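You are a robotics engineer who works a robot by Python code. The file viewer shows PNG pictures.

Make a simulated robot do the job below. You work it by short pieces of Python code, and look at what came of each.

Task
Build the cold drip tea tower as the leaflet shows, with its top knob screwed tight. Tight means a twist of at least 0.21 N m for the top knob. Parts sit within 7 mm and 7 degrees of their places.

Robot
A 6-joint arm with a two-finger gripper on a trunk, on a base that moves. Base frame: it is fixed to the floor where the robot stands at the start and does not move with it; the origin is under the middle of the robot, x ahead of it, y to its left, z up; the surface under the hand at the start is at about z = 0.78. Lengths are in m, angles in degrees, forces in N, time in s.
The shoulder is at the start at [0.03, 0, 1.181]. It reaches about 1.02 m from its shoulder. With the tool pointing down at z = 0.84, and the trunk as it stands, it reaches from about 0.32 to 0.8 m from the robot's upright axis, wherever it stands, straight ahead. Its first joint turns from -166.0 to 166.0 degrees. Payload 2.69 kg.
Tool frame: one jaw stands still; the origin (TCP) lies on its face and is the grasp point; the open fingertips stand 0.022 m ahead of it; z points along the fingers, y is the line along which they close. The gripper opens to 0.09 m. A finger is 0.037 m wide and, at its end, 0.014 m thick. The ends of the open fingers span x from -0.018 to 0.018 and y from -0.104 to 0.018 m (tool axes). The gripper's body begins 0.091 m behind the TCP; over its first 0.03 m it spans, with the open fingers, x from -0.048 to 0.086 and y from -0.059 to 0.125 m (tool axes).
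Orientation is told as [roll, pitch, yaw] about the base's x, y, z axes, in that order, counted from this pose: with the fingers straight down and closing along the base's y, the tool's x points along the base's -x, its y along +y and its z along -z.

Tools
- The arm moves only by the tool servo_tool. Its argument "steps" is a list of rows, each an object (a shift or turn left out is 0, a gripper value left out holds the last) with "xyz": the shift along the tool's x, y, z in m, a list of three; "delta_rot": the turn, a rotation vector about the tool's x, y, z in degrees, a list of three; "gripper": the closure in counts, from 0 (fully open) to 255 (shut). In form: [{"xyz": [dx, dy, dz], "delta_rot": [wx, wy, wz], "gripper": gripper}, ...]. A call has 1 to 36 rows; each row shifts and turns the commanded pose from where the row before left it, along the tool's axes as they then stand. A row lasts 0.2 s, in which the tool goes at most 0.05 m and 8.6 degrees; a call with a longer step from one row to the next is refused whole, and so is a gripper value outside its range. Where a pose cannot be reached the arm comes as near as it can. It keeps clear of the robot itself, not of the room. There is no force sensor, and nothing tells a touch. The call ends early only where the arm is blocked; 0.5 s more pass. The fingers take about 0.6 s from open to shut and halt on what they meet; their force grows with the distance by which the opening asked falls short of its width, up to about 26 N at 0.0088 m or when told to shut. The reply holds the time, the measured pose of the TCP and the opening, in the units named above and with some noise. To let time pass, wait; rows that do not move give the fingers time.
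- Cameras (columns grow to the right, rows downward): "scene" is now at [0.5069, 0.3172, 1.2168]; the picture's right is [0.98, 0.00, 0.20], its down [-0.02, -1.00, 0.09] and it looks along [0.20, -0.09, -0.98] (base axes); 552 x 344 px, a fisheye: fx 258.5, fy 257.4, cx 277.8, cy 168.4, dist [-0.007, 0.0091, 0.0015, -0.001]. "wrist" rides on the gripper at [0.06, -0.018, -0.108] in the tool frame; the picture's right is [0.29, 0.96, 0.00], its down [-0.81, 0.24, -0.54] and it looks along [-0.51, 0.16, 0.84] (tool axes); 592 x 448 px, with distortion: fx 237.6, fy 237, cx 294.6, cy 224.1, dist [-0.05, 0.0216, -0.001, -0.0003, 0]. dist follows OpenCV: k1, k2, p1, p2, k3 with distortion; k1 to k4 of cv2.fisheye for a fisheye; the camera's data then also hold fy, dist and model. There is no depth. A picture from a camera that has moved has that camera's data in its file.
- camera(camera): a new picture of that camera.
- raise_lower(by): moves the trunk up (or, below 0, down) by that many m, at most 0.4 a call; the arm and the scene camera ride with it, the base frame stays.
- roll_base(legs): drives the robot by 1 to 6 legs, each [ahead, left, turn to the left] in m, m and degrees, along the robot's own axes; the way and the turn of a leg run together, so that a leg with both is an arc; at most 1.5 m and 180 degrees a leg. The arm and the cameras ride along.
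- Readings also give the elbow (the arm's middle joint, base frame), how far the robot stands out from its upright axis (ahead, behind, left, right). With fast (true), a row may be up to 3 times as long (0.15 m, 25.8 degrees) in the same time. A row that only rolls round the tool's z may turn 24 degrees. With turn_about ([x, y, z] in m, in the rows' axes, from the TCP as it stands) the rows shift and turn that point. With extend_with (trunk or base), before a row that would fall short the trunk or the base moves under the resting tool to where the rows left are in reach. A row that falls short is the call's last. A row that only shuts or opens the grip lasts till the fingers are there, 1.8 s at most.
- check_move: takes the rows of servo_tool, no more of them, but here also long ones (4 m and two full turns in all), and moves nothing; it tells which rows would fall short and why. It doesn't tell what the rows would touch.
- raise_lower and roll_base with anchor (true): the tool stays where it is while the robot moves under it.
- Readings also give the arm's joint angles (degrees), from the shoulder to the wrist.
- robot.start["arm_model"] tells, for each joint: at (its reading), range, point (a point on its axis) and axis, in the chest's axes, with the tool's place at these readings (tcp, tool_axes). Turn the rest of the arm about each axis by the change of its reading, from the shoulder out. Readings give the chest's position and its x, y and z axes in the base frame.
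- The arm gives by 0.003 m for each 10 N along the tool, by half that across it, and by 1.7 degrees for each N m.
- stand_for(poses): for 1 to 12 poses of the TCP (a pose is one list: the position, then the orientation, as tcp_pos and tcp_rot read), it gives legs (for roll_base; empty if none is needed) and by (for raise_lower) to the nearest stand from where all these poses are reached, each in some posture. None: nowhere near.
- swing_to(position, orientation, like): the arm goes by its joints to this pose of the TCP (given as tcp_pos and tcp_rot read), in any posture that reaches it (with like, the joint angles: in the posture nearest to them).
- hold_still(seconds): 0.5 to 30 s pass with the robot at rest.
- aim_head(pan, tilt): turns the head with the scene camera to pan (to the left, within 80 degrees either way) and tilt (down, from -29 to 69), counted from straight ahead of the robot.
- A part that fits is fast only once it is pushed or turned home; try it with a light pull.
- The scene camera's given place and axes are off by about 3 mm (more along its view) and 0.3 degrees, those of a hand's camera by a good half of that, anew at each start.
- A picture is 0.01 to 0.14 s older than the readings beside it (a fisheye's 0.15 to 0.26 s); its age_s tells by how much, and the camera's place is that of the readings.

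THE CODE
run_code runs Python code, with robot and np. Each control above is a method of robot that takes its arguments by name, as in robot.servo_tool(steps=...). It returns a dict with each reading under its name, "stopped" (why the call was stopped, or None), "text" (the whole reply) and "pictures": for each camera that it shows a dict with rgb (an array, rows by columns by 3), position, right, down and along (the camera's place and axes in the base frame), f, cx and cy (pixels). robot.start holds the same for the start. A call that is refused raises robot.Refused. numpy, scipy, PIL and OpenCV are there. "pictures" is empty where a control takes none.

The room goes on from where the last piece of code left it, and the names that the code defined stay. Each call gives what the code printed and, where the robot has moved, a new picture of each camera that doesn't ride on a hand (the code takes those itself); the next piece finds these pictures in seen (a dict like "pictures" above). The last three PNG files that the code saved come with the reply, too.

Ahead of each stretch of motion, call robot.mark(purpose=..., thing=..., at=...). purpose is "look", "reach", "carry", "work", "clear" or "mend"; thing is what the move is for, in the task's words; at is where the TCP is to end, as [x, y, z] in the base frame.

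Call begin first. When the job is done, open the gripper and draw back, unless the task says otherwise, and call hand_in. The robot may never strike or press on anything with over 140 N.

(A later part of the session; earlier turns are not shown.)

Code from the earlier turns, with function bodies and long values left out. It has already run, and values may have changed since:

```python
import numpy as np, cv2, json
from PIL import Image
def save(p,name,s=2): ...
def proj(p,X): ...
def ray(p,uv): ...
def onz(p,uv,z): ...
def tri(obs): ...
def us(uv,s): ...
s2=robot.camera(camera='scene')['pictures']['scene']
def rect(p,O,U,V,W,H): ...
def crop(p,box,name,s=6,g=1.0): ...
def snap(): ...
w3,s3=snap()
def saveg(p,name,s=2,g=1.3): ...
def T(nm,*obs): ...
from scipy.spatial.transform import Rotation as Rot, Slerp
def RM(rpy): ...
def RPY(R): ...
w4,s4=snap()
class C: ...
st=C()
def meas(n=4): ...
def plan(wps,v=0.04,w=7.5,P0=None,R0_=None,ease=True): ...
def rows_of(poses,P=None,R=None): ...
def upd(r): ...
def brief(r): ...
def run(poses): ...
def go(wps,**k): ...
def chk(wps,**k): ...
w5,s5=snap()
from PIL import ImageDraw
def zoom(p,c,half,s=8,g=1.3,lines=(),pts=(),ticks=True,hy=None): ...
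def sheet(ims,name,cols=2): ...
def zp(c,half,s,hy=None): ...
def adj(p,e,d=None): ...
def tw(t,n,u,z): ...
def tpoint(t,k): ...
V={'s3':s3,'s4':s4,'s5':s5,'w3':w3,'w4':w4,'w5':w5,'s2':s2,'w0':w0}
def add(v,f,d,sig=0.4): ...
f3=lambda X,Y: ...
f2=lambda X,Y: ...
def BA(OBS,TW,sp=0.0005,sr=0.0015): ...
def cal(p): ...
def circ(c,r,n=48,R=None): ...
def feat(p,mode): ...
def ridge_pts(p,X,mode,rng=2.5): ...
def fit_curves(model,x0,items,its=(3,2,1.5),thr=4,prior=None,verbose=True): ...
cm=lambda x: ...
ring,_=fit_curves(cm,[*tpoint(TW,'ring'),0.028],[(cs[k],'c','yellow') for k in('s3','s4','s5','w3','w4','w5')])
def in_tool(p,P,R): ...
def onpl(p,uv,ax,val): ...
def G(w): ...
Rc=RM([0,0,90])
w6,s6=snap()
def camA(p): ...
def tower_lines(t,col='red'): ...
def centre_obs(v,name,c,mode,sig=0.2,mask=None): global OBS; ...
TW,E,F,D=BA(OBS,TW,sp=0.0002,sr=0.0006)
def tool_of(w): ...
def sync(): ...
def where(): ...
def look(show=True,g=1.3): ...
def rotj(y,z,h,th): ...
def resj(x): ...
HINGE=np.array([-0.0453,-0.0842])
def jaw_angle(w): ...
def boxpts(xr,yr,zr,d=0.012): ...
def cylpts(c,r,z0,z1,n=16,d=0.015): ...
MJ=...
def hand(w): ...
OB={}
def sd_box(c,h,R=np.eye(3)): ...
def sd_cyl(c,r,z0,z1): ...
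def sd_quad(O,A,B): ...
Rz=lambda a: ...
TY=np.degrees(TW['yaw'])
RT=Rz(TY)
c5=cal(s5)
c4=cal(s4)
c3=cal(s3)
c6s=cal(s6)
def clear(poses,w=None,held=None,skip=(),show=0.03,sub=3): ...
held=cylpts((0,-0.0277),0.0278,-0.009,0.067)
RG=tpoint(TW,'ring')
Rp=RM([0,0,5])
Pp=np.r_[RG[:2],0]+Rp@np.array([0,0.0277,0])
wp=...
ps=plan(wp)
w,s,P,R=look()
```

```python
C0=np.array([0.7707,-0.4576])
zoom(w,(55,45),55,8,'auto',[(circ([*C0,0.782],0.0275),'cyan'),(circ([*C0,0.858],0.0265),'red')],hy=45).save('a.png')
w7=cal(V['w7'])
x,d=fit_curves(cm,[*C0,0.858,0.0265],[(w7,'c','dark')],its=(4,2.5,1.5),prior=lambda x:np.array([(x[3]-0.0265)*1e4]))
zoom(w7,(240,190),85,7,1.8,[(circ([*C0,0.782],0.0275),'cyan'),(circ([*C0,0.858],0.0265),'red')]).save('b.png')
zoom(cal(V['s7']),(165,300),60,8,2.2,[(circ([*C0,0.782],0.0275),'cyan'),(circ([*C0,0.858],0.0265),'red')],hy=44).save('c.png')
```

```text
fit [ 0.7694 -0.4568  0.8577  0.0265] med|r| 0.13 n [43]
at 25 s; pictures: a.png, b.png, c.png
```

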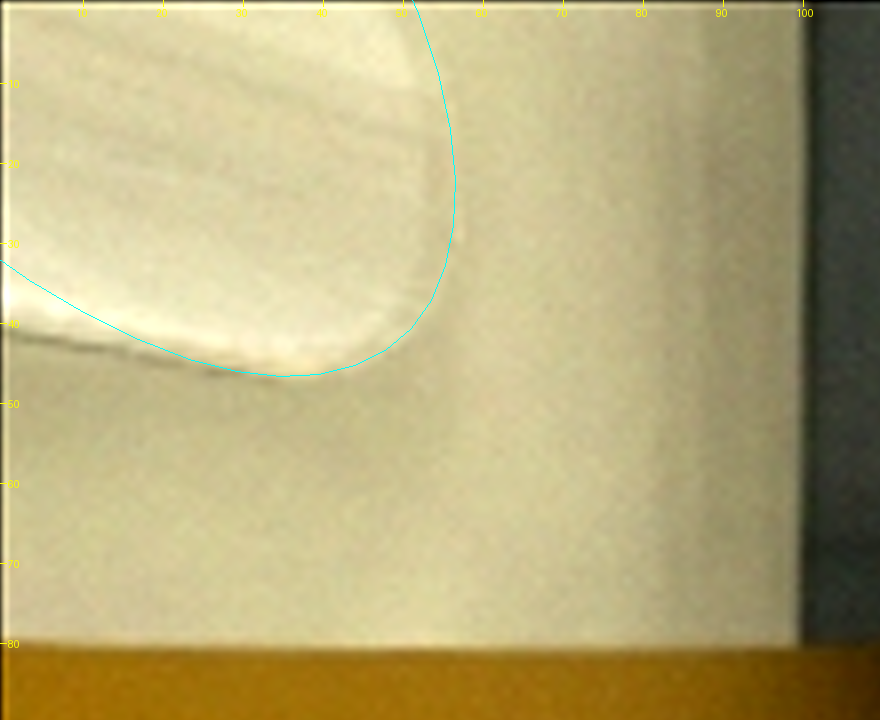

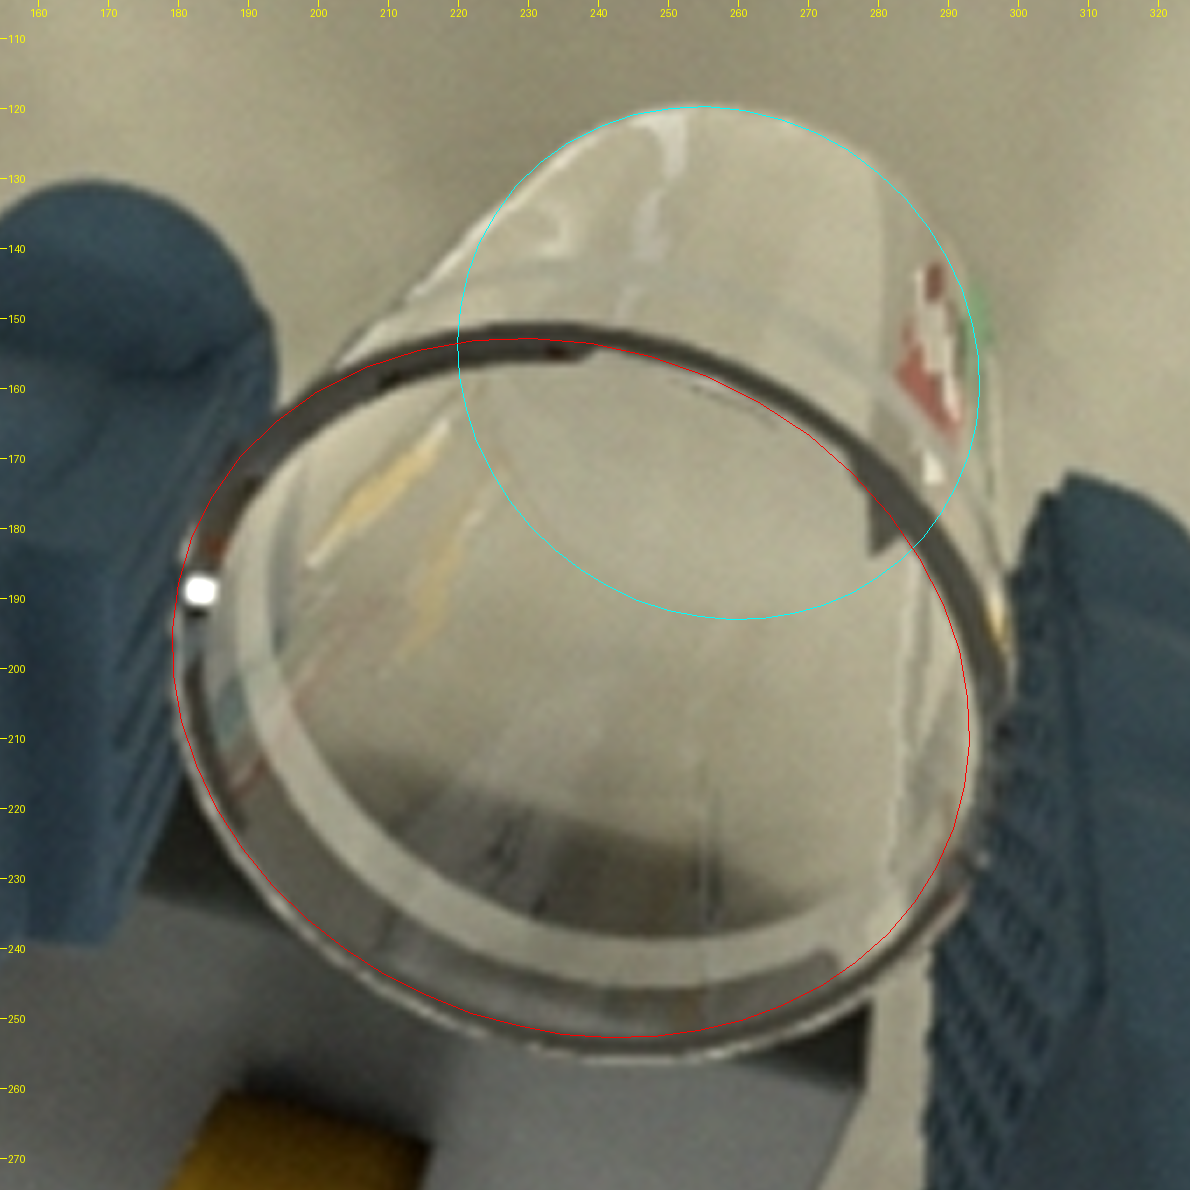

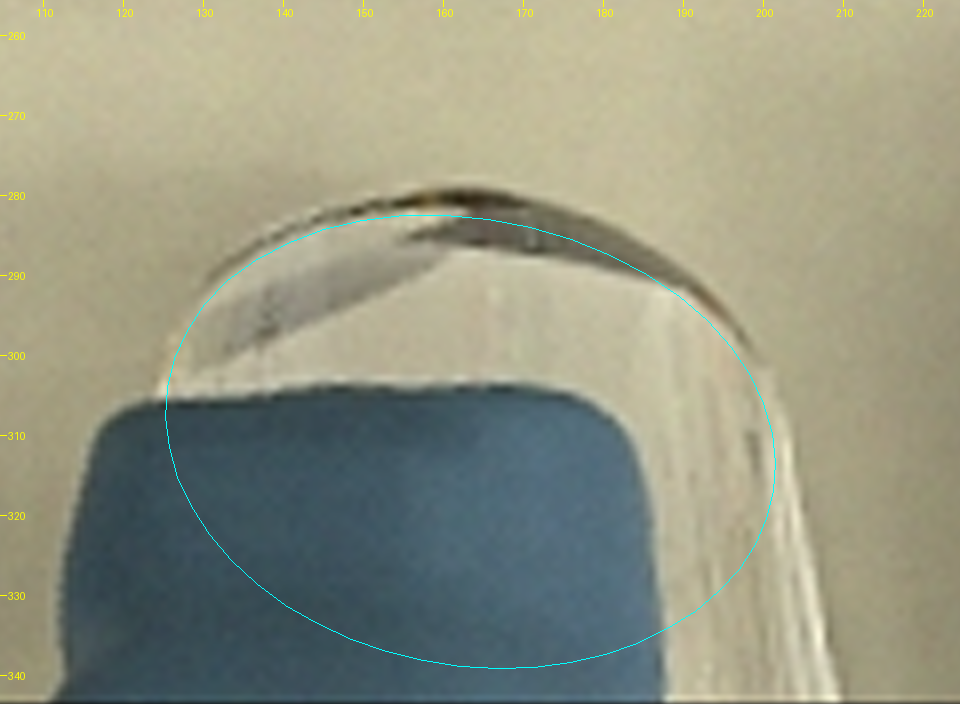

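```python
OB['carafe']=sd_cyl(C0,0.028,0.78,0.858)
sync()
wp=[([0.785,-0.237,0.95],Rp,G(0.05)),([0.705,-0.26,1.0],RM([0,0,22])),([0.68,-0.36,1.02],RM([0,0,55])),([0.72,-0.45,0.97],RM([0,0,85]),G(0.076)),([0.7385,-0.4576,0.90],Rc,None,0.03)]
ps=plan(wp); clear(ps)
robot.mark(purpose='mend',thing='carafe',at=[0.7425,-0.4576,0.853])
r=run(ps)
w,s,P,R=look(False)
x,d=fit_curves(cm,[*C0,0.858,0.0265],[(w,'c','dark')],its=(4,2.5,1.5),prior=lambda x:np.array([(x[3]-0.0265)*1e4]))
zoom(w,(240,170),85,6,1.8,[(circ([*x[:2],0.782],0.0275),'cyan'),(circ(x[:3],0.0265),'red')]).save('a.png')
```

```text
17 rows; clear mm: [('fixed/carafe', 20, 16), ('moving/post1', 27, 0), ('moving/post2', 29, 3)]
t 29.3 tcp [0.7393, -0.4571, 0.902] [0.3, -0.3, 89.9] w 0.0759 J [5.0, 52.7, 0.0, 85.4, 0.4, 42.0, -95.6] out [0.751, 0.27, 0.27, 0.27] stopped None
   meas-cmd mm [0.8 0.5 2. ] deg [ 0.3  0.3 -0.1]
view 9 true [ 0.7383 -0.4567  0.9029] [ 0.22 -0.32 89.88] true-cmd mm [-0.2  0.9  2.9] deg [ 0.32  0.22 -0.12]
fit [ 0.7681 -0.4584  0.8593  0.0265] med|r| 0.12 n [47]
at 29 s; pictures: scene, a.png
```

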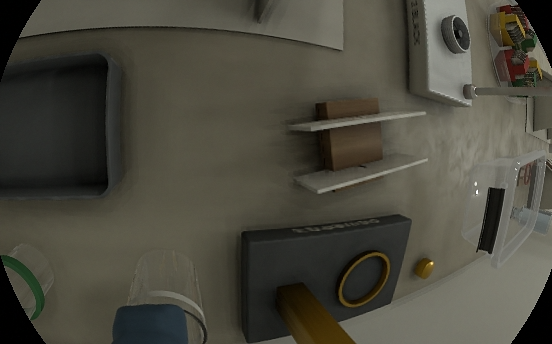

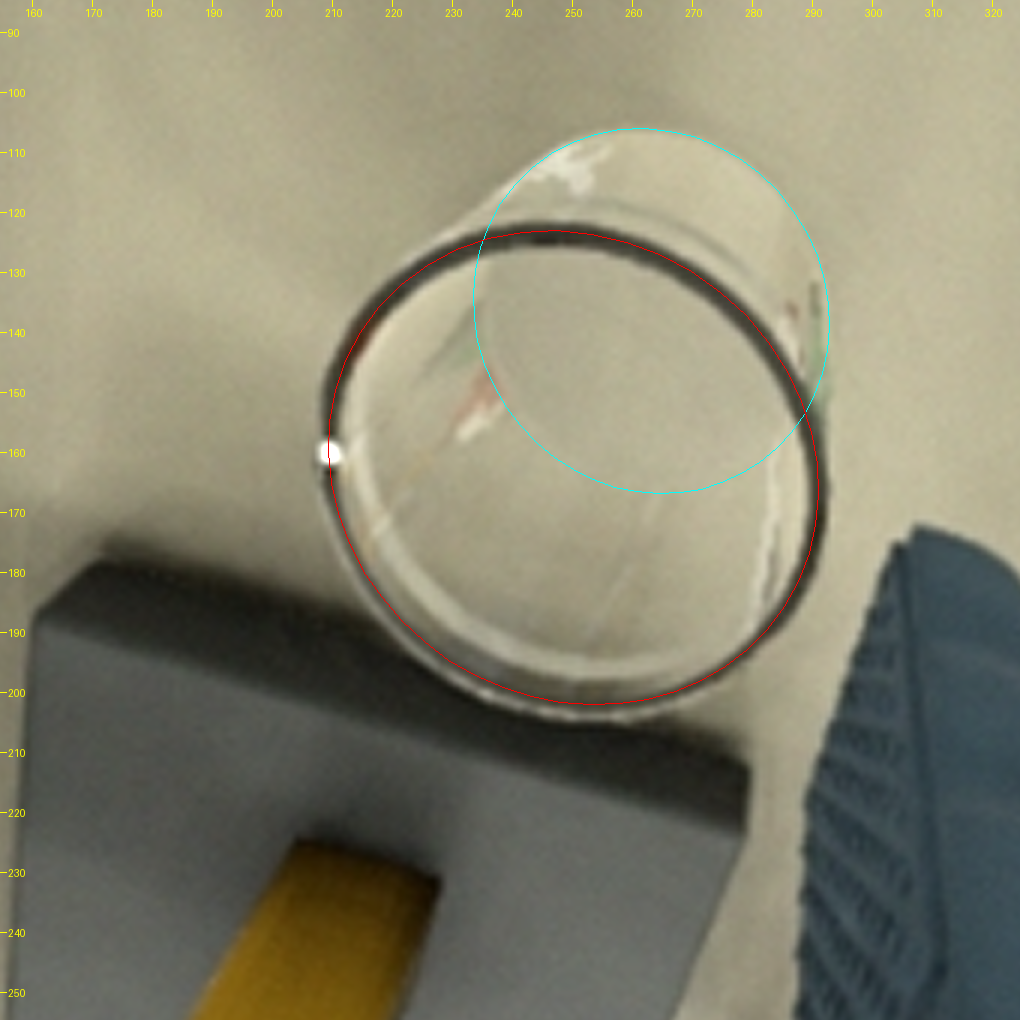

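```python
C0=np.array([0.7681,-0.4581]); OB['carafe']=sd_cyl(C0,0.028,0.78,0.858)
sync()
r=go([([0.7372,-0.4581,0.866],Rc,G(0.076),0.02),([0.7398,-0.4581,0.851],Rc,G(0.076),0.01),(None,None,255),(None,None,255)])
w,s,P,R=look(False)
x,d=fit_curves(cm,[*C0,0.858,0.0265],[(w,'c','dark')],its=(4,2.5,1.5),prior=lambda x:np.array([(x[3]-0.0265)*1e4]))
print('rim in tool',R.T@(x[:3]-P))
a=zoom(w,(235,190),85,4,1.8,[(circ([*x[:2],0.782],0.0275),'cyan'),(circ(x[:3],0.0265),'red')])
robot.mark(purpose='carry',thing='carafe',at=[0.7988,-0.2393,0.873])
r=go([([0.7398,-0.4581,0.872],Rc,255,0.007)])
w,s,P,R=look(False)
x,d=fit_curves(cm,[*x[:2],x[2]+0.021,0.0265],[(w,'c','dark')],its=(4,2.5,1.5),prior=lambda x:np.array([(x[3]-0.0265)*1e4]))
print('rim in tool',R.T@(x[:3]-P))
b=zoom(w,(235,190),85,4,1.8,[(circ([*x[:2],x[2]-0.076],0.0275),'cyan'),(circ(x[:3],0.0265),'red')])
sheet([a,b],'a.png')
```

```text
t 31.4 tcp [0.74, -0.4598, 0.85] [0.2, 0.2, 90.0] w 0.0559 J [4.9, 58.2, 0.0, 84.0, -0.3, 37.7, -95.0] out [0.733, 0.27, 0.27, 0.27] stopped None
   meas-cmd mm [ 0.2 -1.7 -1. ] deg [-0.2  0.2 -0. ]
view 10 true [ 0.7406 -0.4586  0.8477] [-0.04  0.29 89.97] true-cmd mm [ 0.8 -0.5 -3.3] deg [-0.29 -0.04 -0.03]
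fit [ 0.7672 -0.4589  0.858   0.0265] med|r| 0.29 n [37]
rim in tool [ 0.0003 -0.0266 -0.0102]
t 32.4 tcp [0.7403, -0.4582, 0.8703] [0.2, 0.1, 90.0] w 0.0559 J [5.0, 55.9, 0.0, 84.7, -0.2, 39.2, -95.2] out [0.733, 0.27, 0.27, 0.27] stopped None
   meas-cmd mm [ 0.5 -0.1 -1.7] deg [-0.1  0.2 -0. ]
view 11 true [ 0.7394 -0.4604  0.8708] [ 0.01  0.16 90.01] true-cmd mm [-0.4 -2.3 -1.2] deg [-0.16  0.01  0.01]
fit [ 0.7655 -0.4587  0.879   0.0265] med|r| 0.26 n [40]
rim in tool [-0.0016 -0.0262 -0.0082]
at 32 s; pictures: scene, a.png
```

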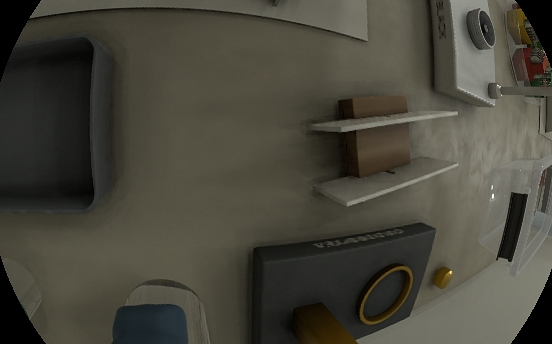

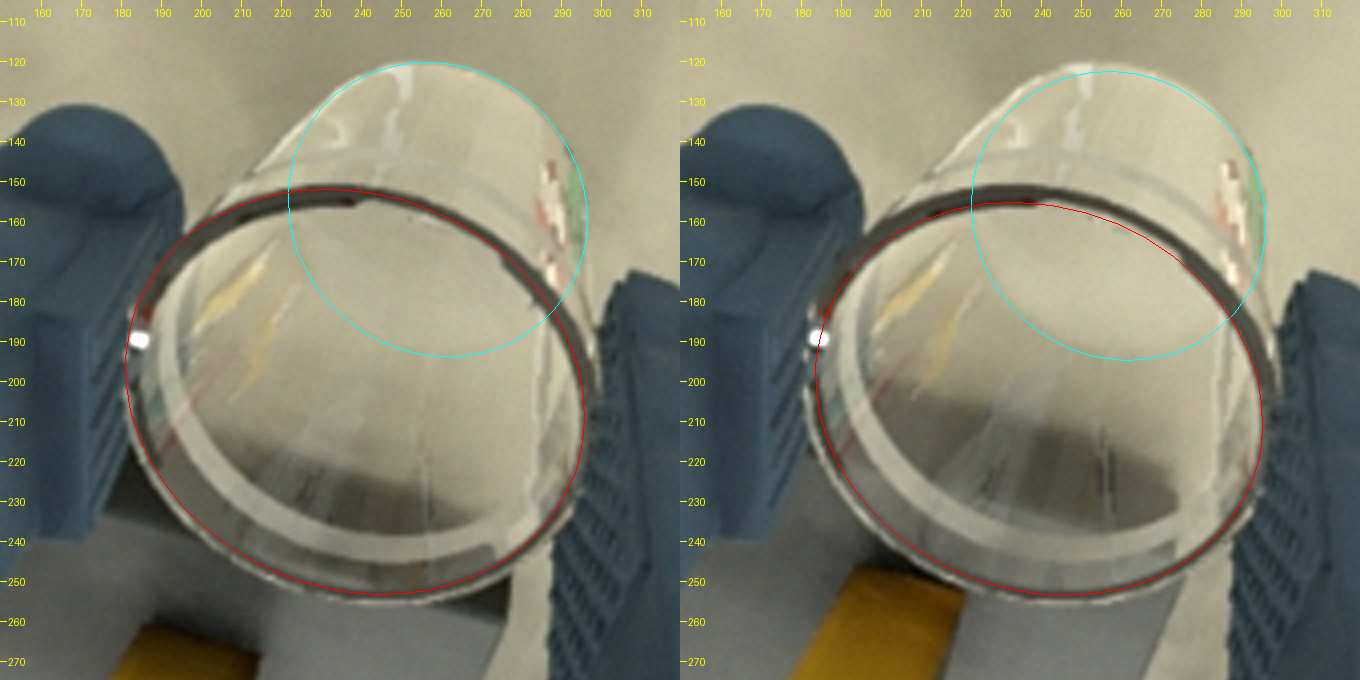

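```python
def rows_of(poses,P=None,R=None):
    P=st.P if P is None else P; R=st.R if R is None else R; rows=[]; g0=st.g
    for p,Rn,g in poses:
        d={'xyz':[float(x) for x in R.T@(p-P)],'delta_rot':[float(x) for x in Rot.from_matrix(R.T@Rn).as_rotvec(degrees=True)]}
        if g!=g0: d['gripper']=int(round(g))
        rows.append(d); P,R,g0=p,Rn,g
    return rows
del OB['carafe']
Pp=np.r_[RG[:2],0]+Rp@np.array([0,0.0268,0]); Pp[2]=0.892
wp=[([0.715,-0.44,0.97],RM([0,0,83])),([0.68,-0.36,1.02],RM([0,0,55])),([0.705,-0.255,1.01],RM([0,0,22])),([Pp[0]-0.012,Pp[1]+0.003,0.955],Rp),(Pp,Rp,None,0.022)]
ps=plan(wp); clear(ps,0.057,held)
r=run(ps)
w,s,P,R=look()
```

```text
18 rows; clear mm: [('held/base', 20, 17), ('moving/post1', 21, 17), ('moving/post2', 25, 17)]
t 37.0 tcp [0.7992, -0.2417, 0.8899] [0.0, -0.1, 5.3] w 0.0559 J [-13.4, 63.1, 0.0, 64.8, -0.1, 51.9, 7.9] out [0.778, 0.27, 0.29, 0.27] stopped None
   meas-cmd mm [ 0.3 -1.5 -2.1] deg [ 0.01 -0.1   0.3 ]
view 12 true [ 0.7997 -0.2409  0.8903] [-0.13 -0.05  5.19] true-cmd mm [ 0.8 -0.7 -1.7] deg [-0.12 -0.06  0.19]
at 37 s; pictures: scene, a.png, b.png
```

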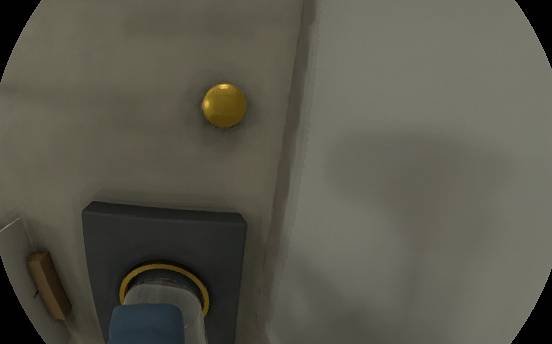

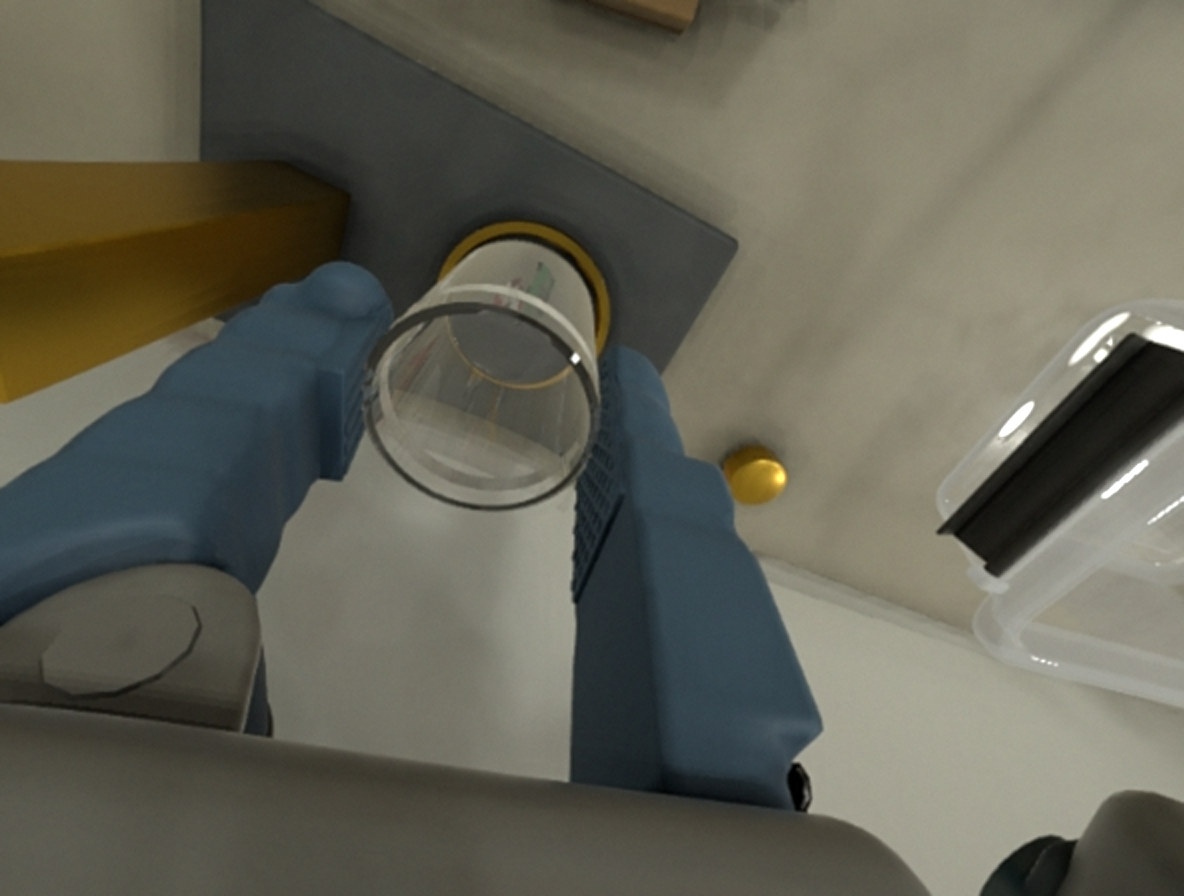

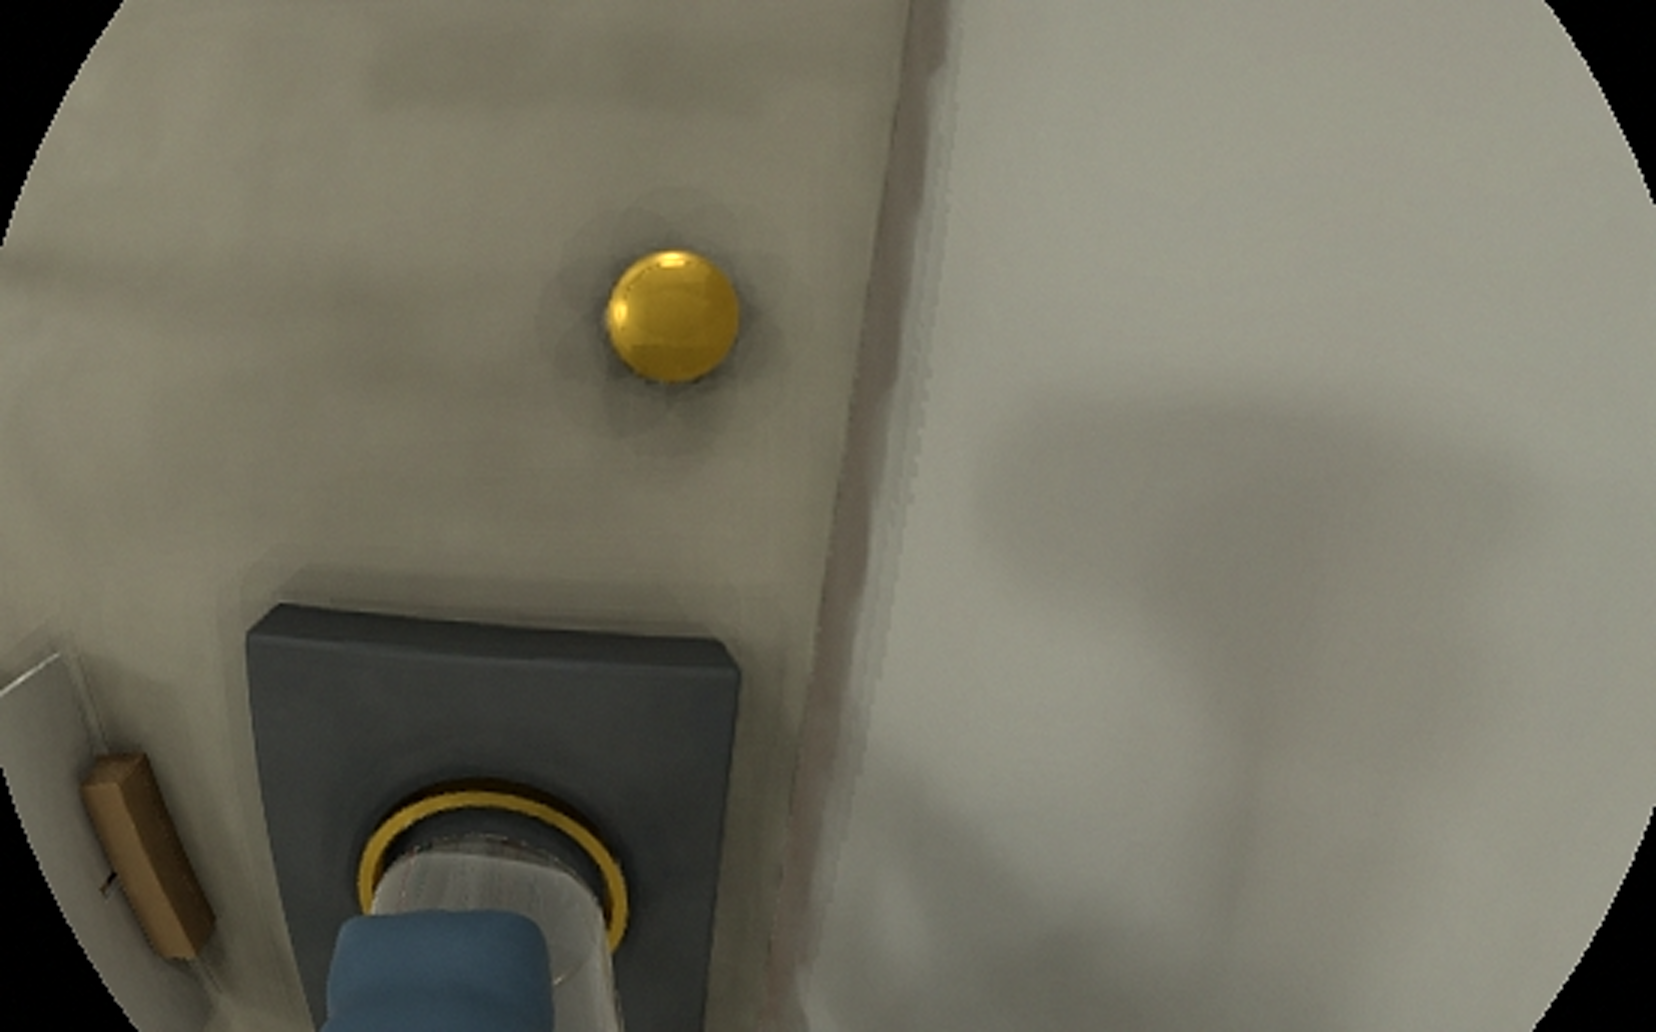

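```python
for v in('w8','s8'): print(v,centre_obs(v,'ring',ring,'yellow'))
rg,d=fit_curves(cm,[*RG,0.0318],[(w,'c','yellow'),(s,'c','yellow')],its=(3,2),thr=15,prior=lambda x:np.array([(x[3]-0.0318)*1e4]))
rim,d=fit_curves(cm,[*(P+R@[0,-0.0266,-0.009]),0.0265],[(w,'c','dark')],its=(4,3),thr=8,prior=lambda x:np.array([(x[3]-0.0265)*1e4]))
print('rim in tool',R.T@(rim[:3]-P))
B=np.array([*rg[:2],P[2]-0.0665])
L=[(circ(B,0.0275),'cyan'),(circ(rim[:3],0.0265),'red'),(circ(rg[:3],0.0318),'red')]
zoom(w,(250,175),75,8,1.6,L).save('a.png'); zoom(s,(165,298),60,10,2.0,L,hy=45).save('b.png')
```

```text
w8 [ 0.8022 -0.2674  0.8117  0.0324]
s8 [ 0.8026 -0.2677  0.8117  0.0319]
fit [ 0.8013 -0.2669  0.8121  0.0318] med|r| 0.0 n [0, 0]
fit [ 0.8014 -0.2671  0.9013  0.0265] med|r| 0.27 n [42]
rim in tool [ 0.0008 -0.0262 -0.0109]
at 37 s; pictures: a.png, b.png
```

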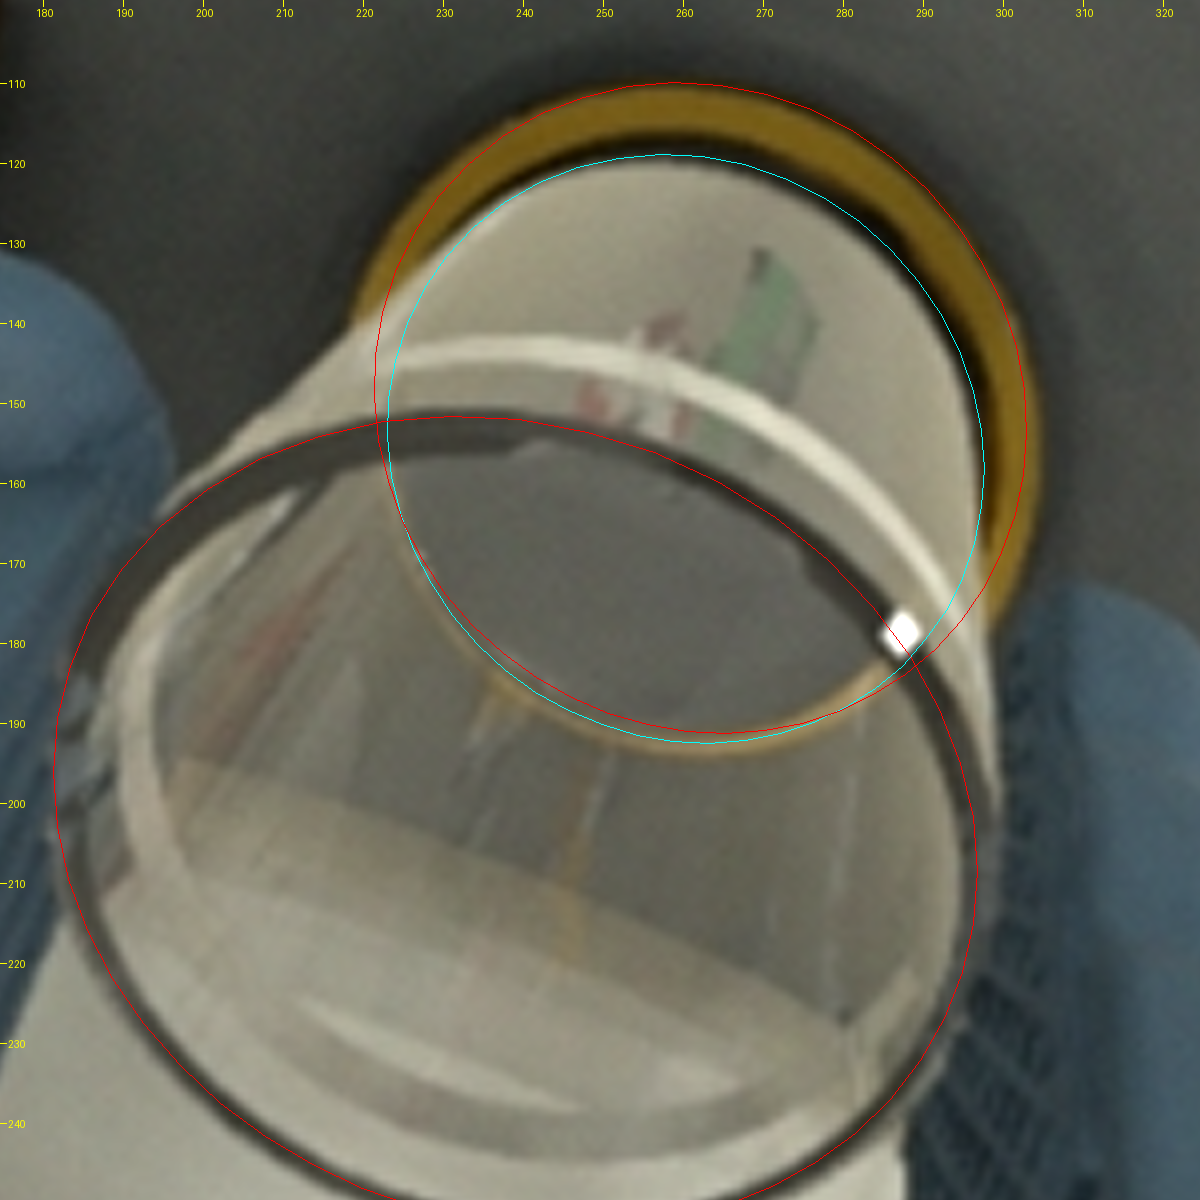

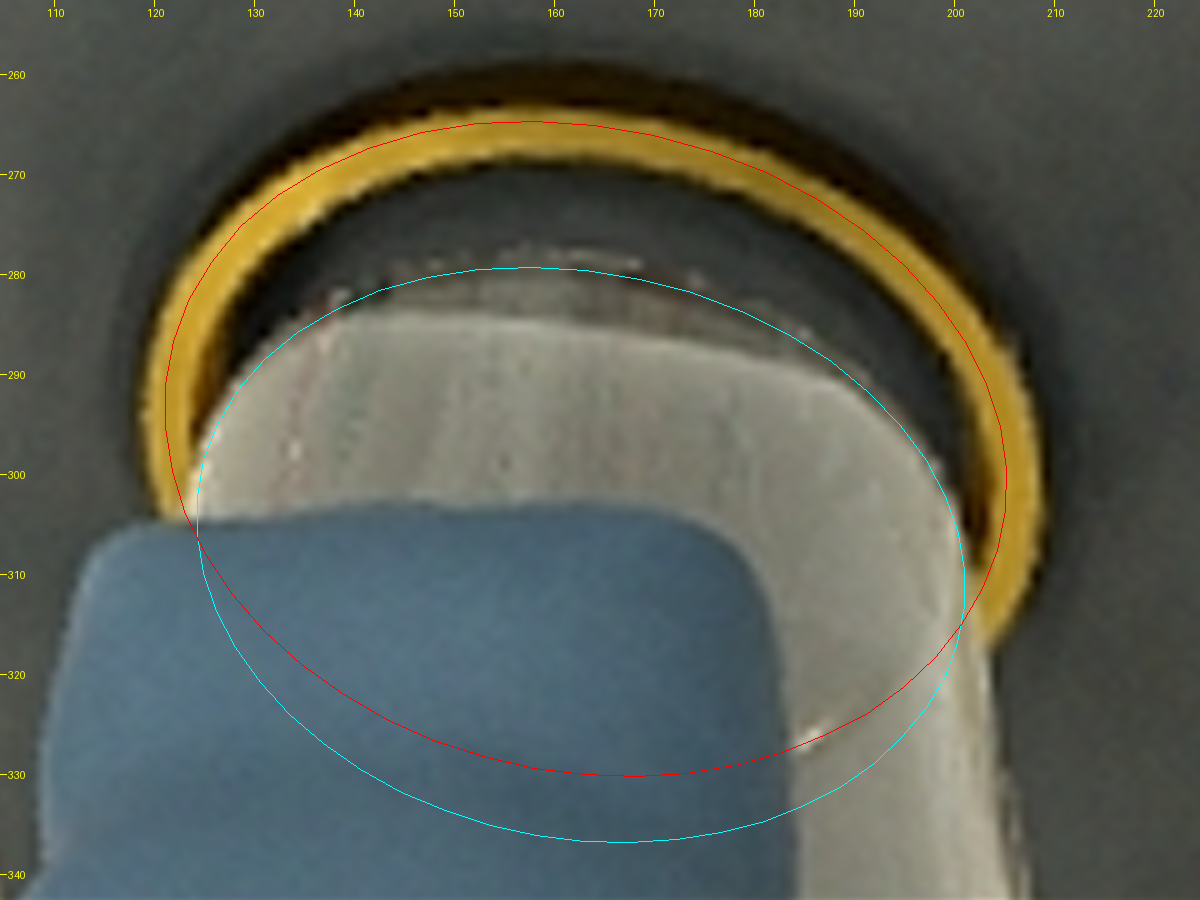

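```python
p=st.P+np.array([0.001,-0.0008,0])
r=go([(p+[0,0,-0.006],None,None,0.006),(p+[0,0,-0.0205],None,None,0.005)])
w,s,P,R=look(False)
B=np.array([*RG[:2],0.8045])
L=[(circ(B,0.0275),'cyan'),(circ(RG,0.0318),'red'),(circ(B+[0,0,0.076],0.0265),'red')]
sheet([zoom(w,(245,180),80,5,1.6,L),zoom(s,(165,294),66,6,2.0,L,hy=50)],'a.png')
```

```text
t 38.3 tcp [0.8006, -0.2405, 0.875] [0.0, -0.1, 5.2] w 0.0559 J [-13.3, 65.1, 0.0, 63.1, -0.2, 51.7, 7.9] out [0.779, 0.27, 0.289, 0.27] stopped None
   meas-cmd mm [0.7 0.5 3.5] deg [ 0.01 -0.1   0.2 ]
view 13 true [ 0.7993 -0.2418  0.8767] [-0.14  0.11  5.2 ] true-cmd mm [-0.6 -0.8  5.2] deg [-0.14  0.1   0.2 ]
at 38 s; pictures: scene, a.png
```

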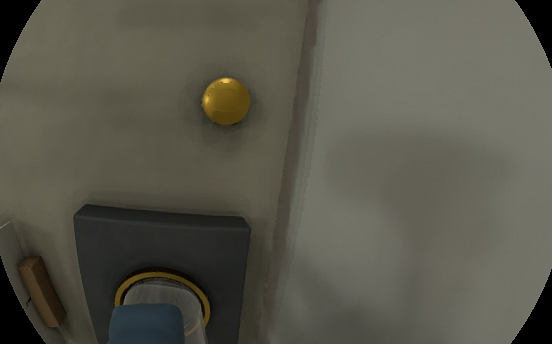

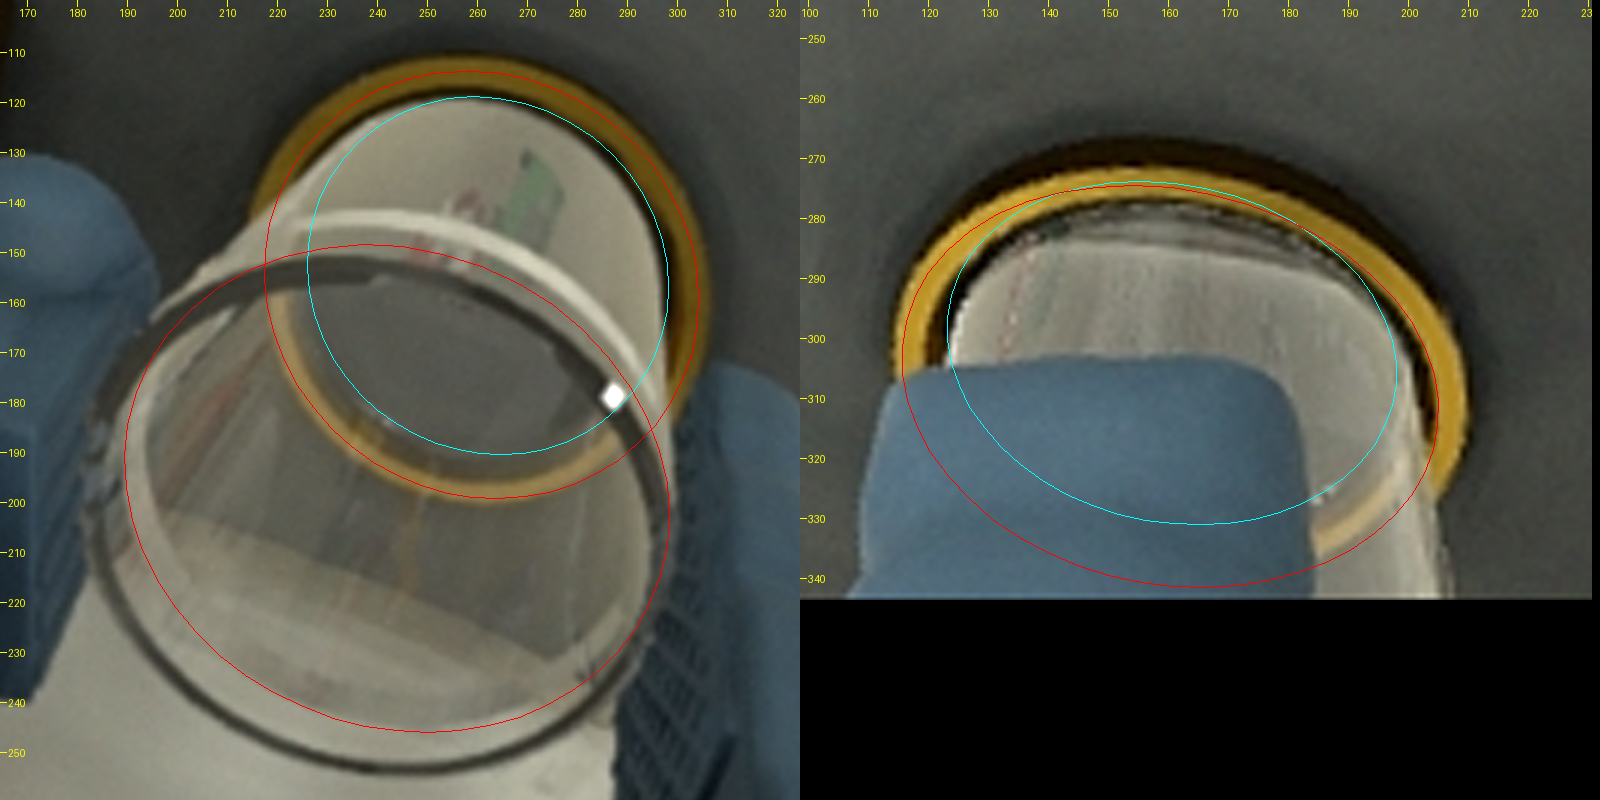

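```python
def ring_model(x): return {'o':circ(x[:3],x[3],72),'i':circ(x[:3],x[4],72)}
def yedge(p):
    q=dict(p); f=feat(p,'yellow'); q['rgb']=np.repeat(np.clip(f*2,0,255)[...,None],3,2); return q
for v in(8,12,13):
    ww,ss=cal(V['w%d'%v]),cal(V['s%d'%v])
    x,d=fit_curves(ring_model,[0.802,-0.2675,0.812,0.0342,0.0298],[(yedge(ww),'o','edge'),(yedge(ww),'i','edge'),(yedge(ss),'o','edge'),(yedge(ss),'i','edge')],its=(2.5,2,1.5),thr=25)
    P_,R_=tool_of(V['w%d'%v]); print(v,'ring in tool',R_.T@(x[:3]-P_))
rg13=x
zoom(w,(258,155),55,11,2.2,[(ring_model(x)['i'],'red')]).save('a.png'); zoom(s,(162,303),54,12,2.2,[(ring_model(x)['i'],'red')],hy=41).save('b.png')
w_=robot.camera(camera='wrist')['pictures']['wrist']; print(tool_of(w_)[0])
```

```text
fit [ 0.8022 -0.2671  0.8122  0.0339  0.03  ] med|r| 0.1 n [73, 73, 53, 50]
8 ring in tool [-0.0017 -0.0272  0.0781]
fit [ 0.8019 -0.2667  0.8136  0.0336  0.0298] med|r| 0.13 n [20, 13, 45, 42]
12 ring in tool [ 0.0002 -0.0257  0.0768]
fit [ 0.8023 -0.2676  0.8109  0.0342  0.0304] med|r| 0.12 n [37, 32, 41, 40]
13 ring in tool [-0.0007 -0.0258  0.0659]
[ 0.7993 -0.2418  0.8767]
at 38 s; pictures: a.png, b.png
```

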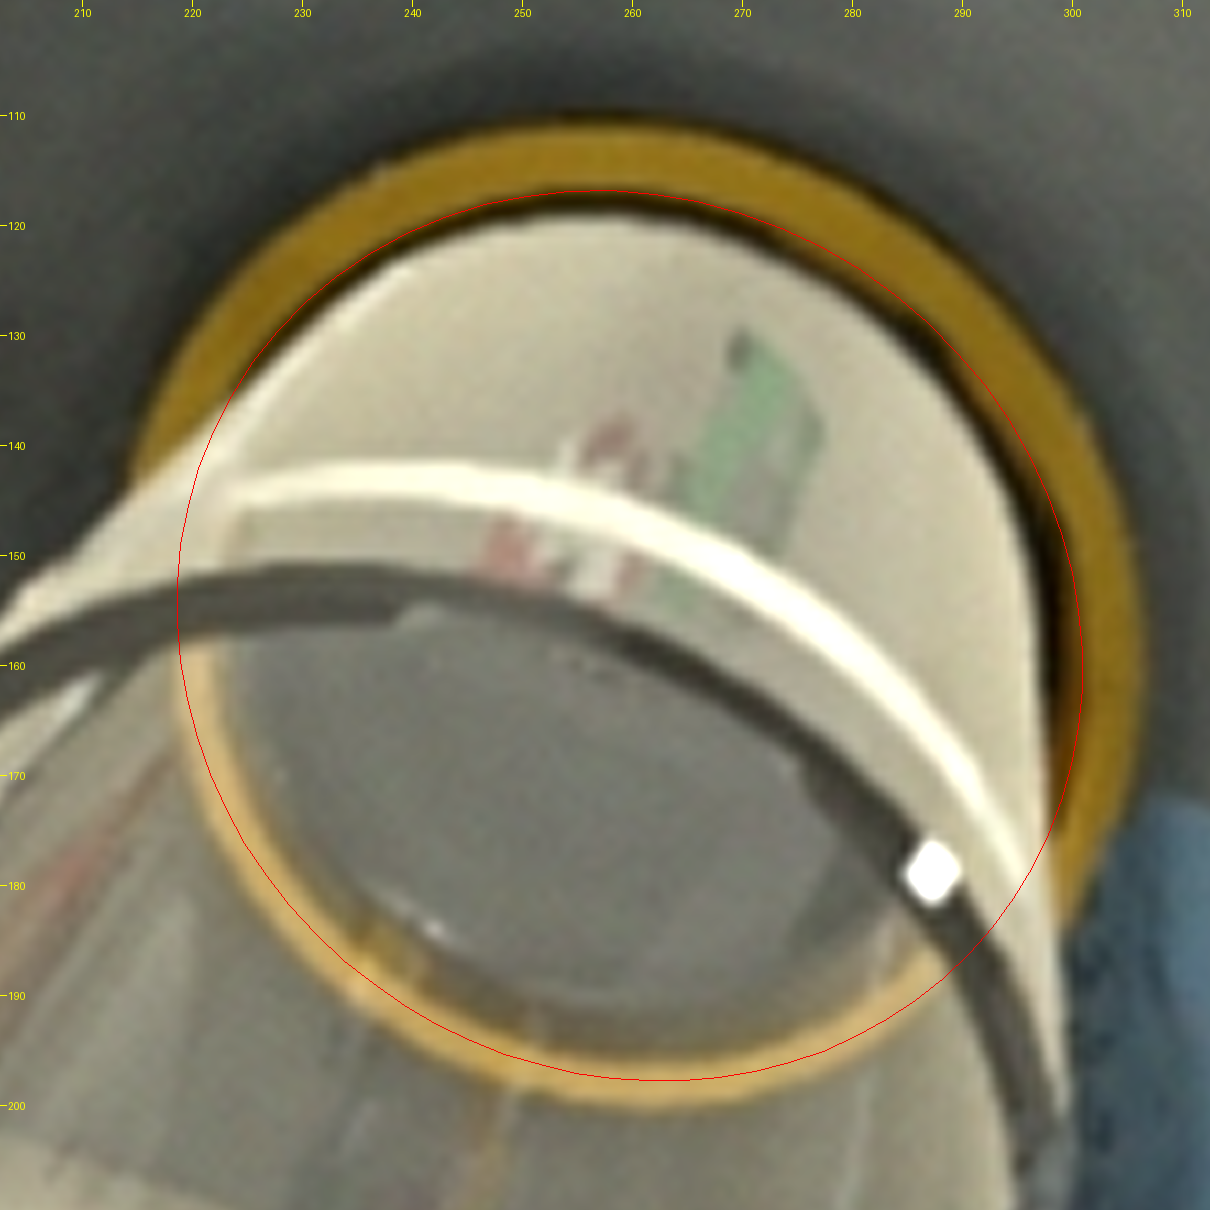

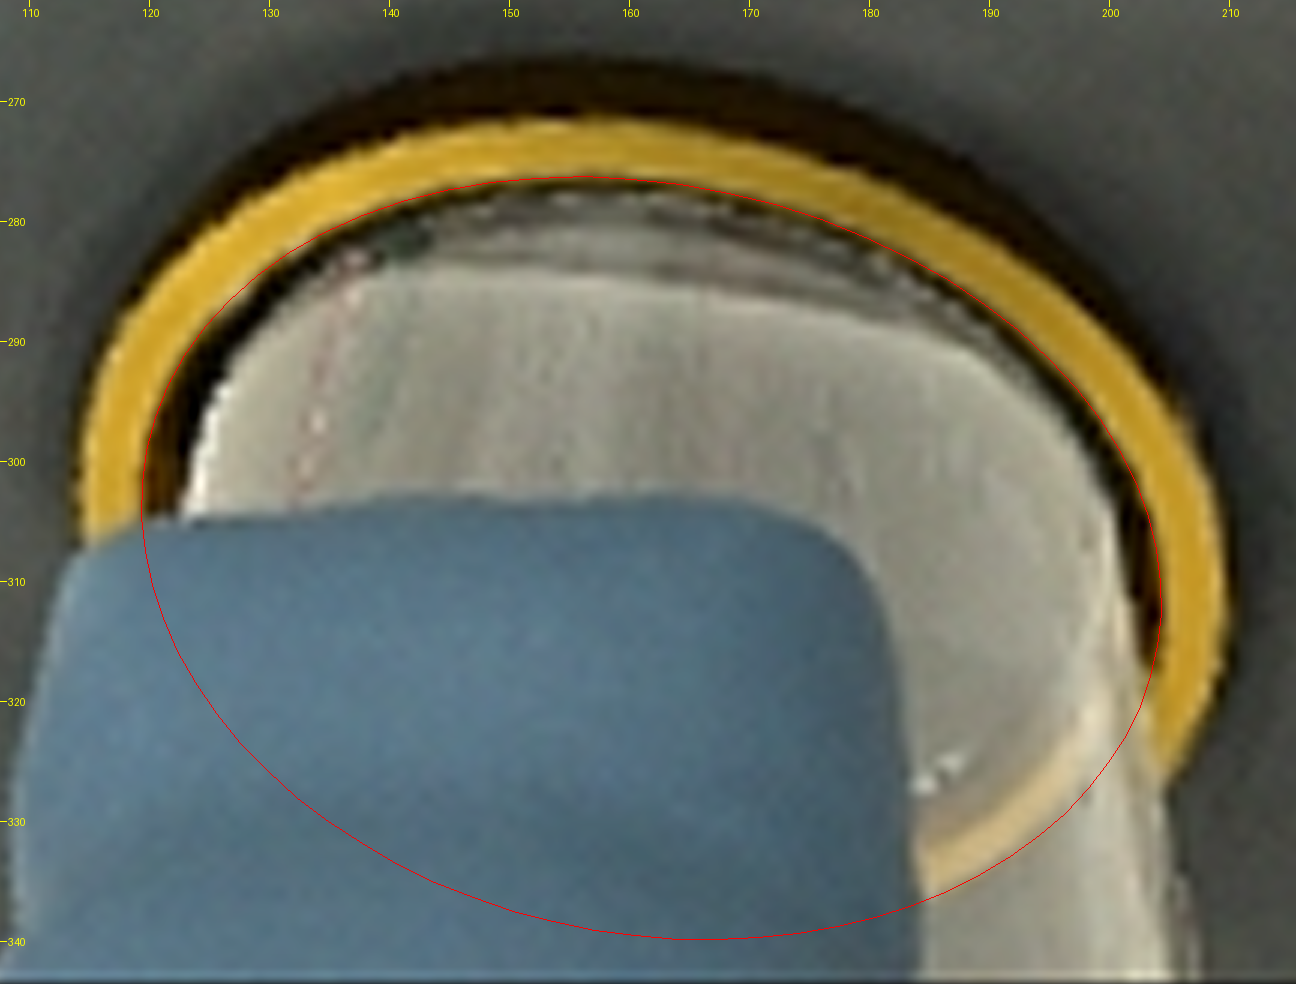

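```python
print(st.r['text'])
def TC(v):
    P_,R_=tool_of(V['w%d'%v]); return in_tool(cal(V['w%d'%v]),P_,R_),in_tool(cal(V['s%d'%v]),P_,R_)
wa,sa=TC(12); wb,sb=TC(13)
print(sa['position'],sb['position'])
# foot outline in tool frame
mw=lambda X,q:(q[:,1]<140)&(q[:,0]>236)&(q[:,0]<292)
ms=lambda X,q:(q[:,1]<296)&((q[:,0]<136)|(q[:,0]>189))
ms2=lambda X,q:(q[:,1]<283)&(q[:,0]>140)&(q[:,0]<185)
for a,b in((wa,sa),(wb,sb)):
    x,d=fit_curves(lambda x:{'c':circ(x[:3],x[3],120)},[0,-0.026,0.067,0.0275],[(a,'c','edge',mw),(b,'c','edge',ms),(b,'c','bright',ms2)],its=(2,1.5),prior=lambda x:np.array([(x[3]-0.0275)*3e3]))
foot=x
# base top edges in tool frame, from the corner seen by both cameras
sheet([zoom(V['w13'],(368,122),20,12,1.5),zoom(V['s13'],(80,212),20,12,1.8),zoom(V['w12'],(362,122),20,12,1.5),zoom(V['s12'],(88,208),20,12,1.8)],'a.png')
```

```text
t: 38.3
tcp_pos: [0.8006, -0.2405, 0.875]
tcp_rot: [0.0, -0.1, 5.2]
grip_width: 0.0559
joint angles: [-13.3, 65.1, 0.0, 63.1, -0.2, 51.7, 7.9]
elbow: [0.4881, -0.314, 1.3198]
joints allow a turn about the tool's z of: [160.0, -180.0]
trunk travel left (down, up): [-0.25, 0.29]
robot x, y, heading: [0.0838, -0.4004, -0.4]
stands out: [0.779, 0.27, 0.289, 0.27]
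chest position: [0.0855, -0.4001, 1.1808]
chest axes: [[1.0, -0.005, -0.0024], [0.005, 1.0, -0.0006], [0.0024, 0.0006, 1.0]]
head pan, tilt: [-20.0, 10.1]
[-0.0304  0.0975 -0.0801] [-0.0323  0.0978 -0.0803]
fit [-0.0002 -0.027   0.069   0.0275] med|r| 0.23 n [31, 4, 10]
fit [-0.0006 -0.0269  0.0687  0.0281] med|r| 0.08 n [31, 15, 11]
at 38 s; pictures: a.png
```

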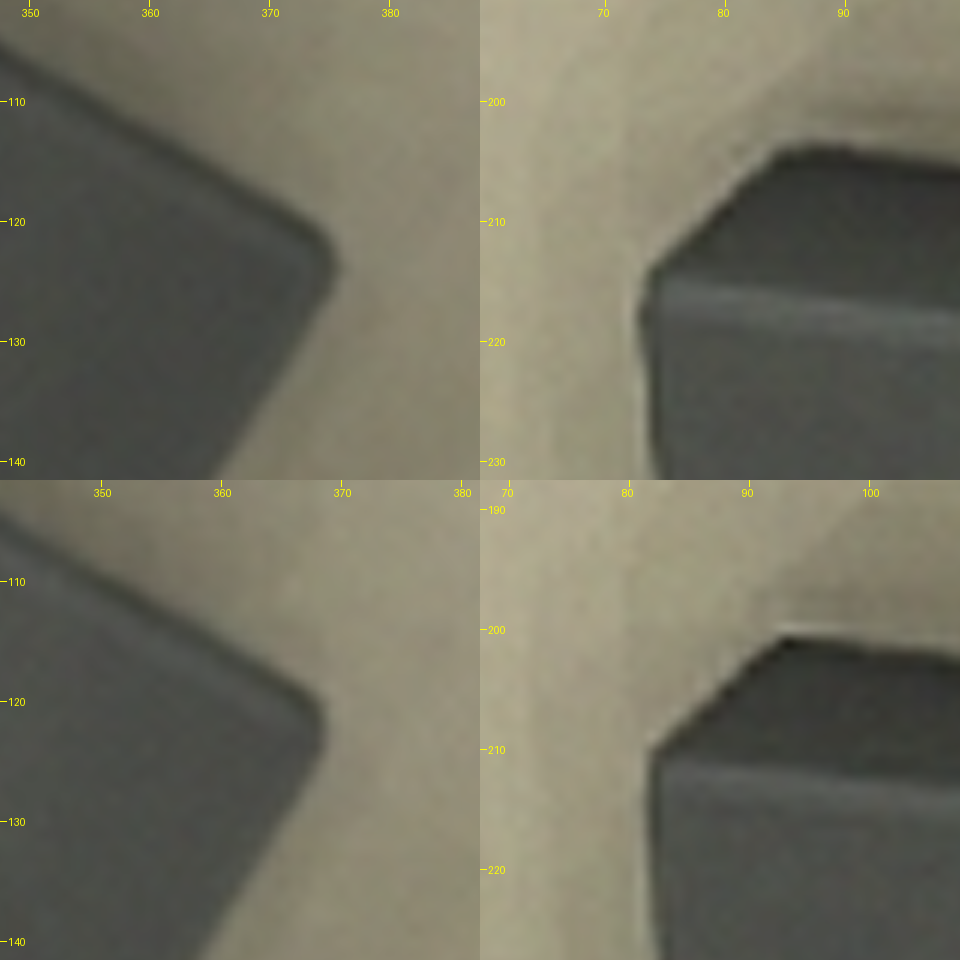

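```python
c5=cal(s5);cw5=cal(w5)
def ortho(p,c,half,z,ppm=4000,g=1.5):
    """top view: up=+x, left=+y"""
    n=int(2*half*ppm)
    im=rect(p,[c[0]+half,c[1]+half,z],[0,-2*half,0],[-2*half,0,0],n,n).astype(np.float32)*g
    I=Image.fromarray(np.clip(im,0,255).astype(np.uint8));D=ImageDraw.Draw(I)
    for v in np.arange(np.ceil((c[0]-half)/0.02)*0.02,c[0]+half,0.02):
        y=(c[0]+half-v)*ppm; D.line([0,y,8,y],fill='yellow');D.text((10,y-5),'%.2f'%v,fill='yellow')
    for v in np.arange(np.ceil((c[1]-half)/0.02)*0.02,c[1]+half,0.02):
        x=(c[1]+half-v)*ppm; D.line([x,0,x,8],fill='yellow');D.text((x-12,10),'%.2f'%v,fill='yellow')
    return I
sheet([ortho(c5,(0.70,-0.75),0.19,0.795,2000),ortho(cw5,(0.70,-0.75),0.19,0.795,2000),ortho(cal(w3),(0.70,-0.75),0.19,0.795,2000),ortho(cal(s2),(0.70,-0.75),0.19,0.795,2000)],'a.png')
```

```text
at 38 s; pictures: a.png
```

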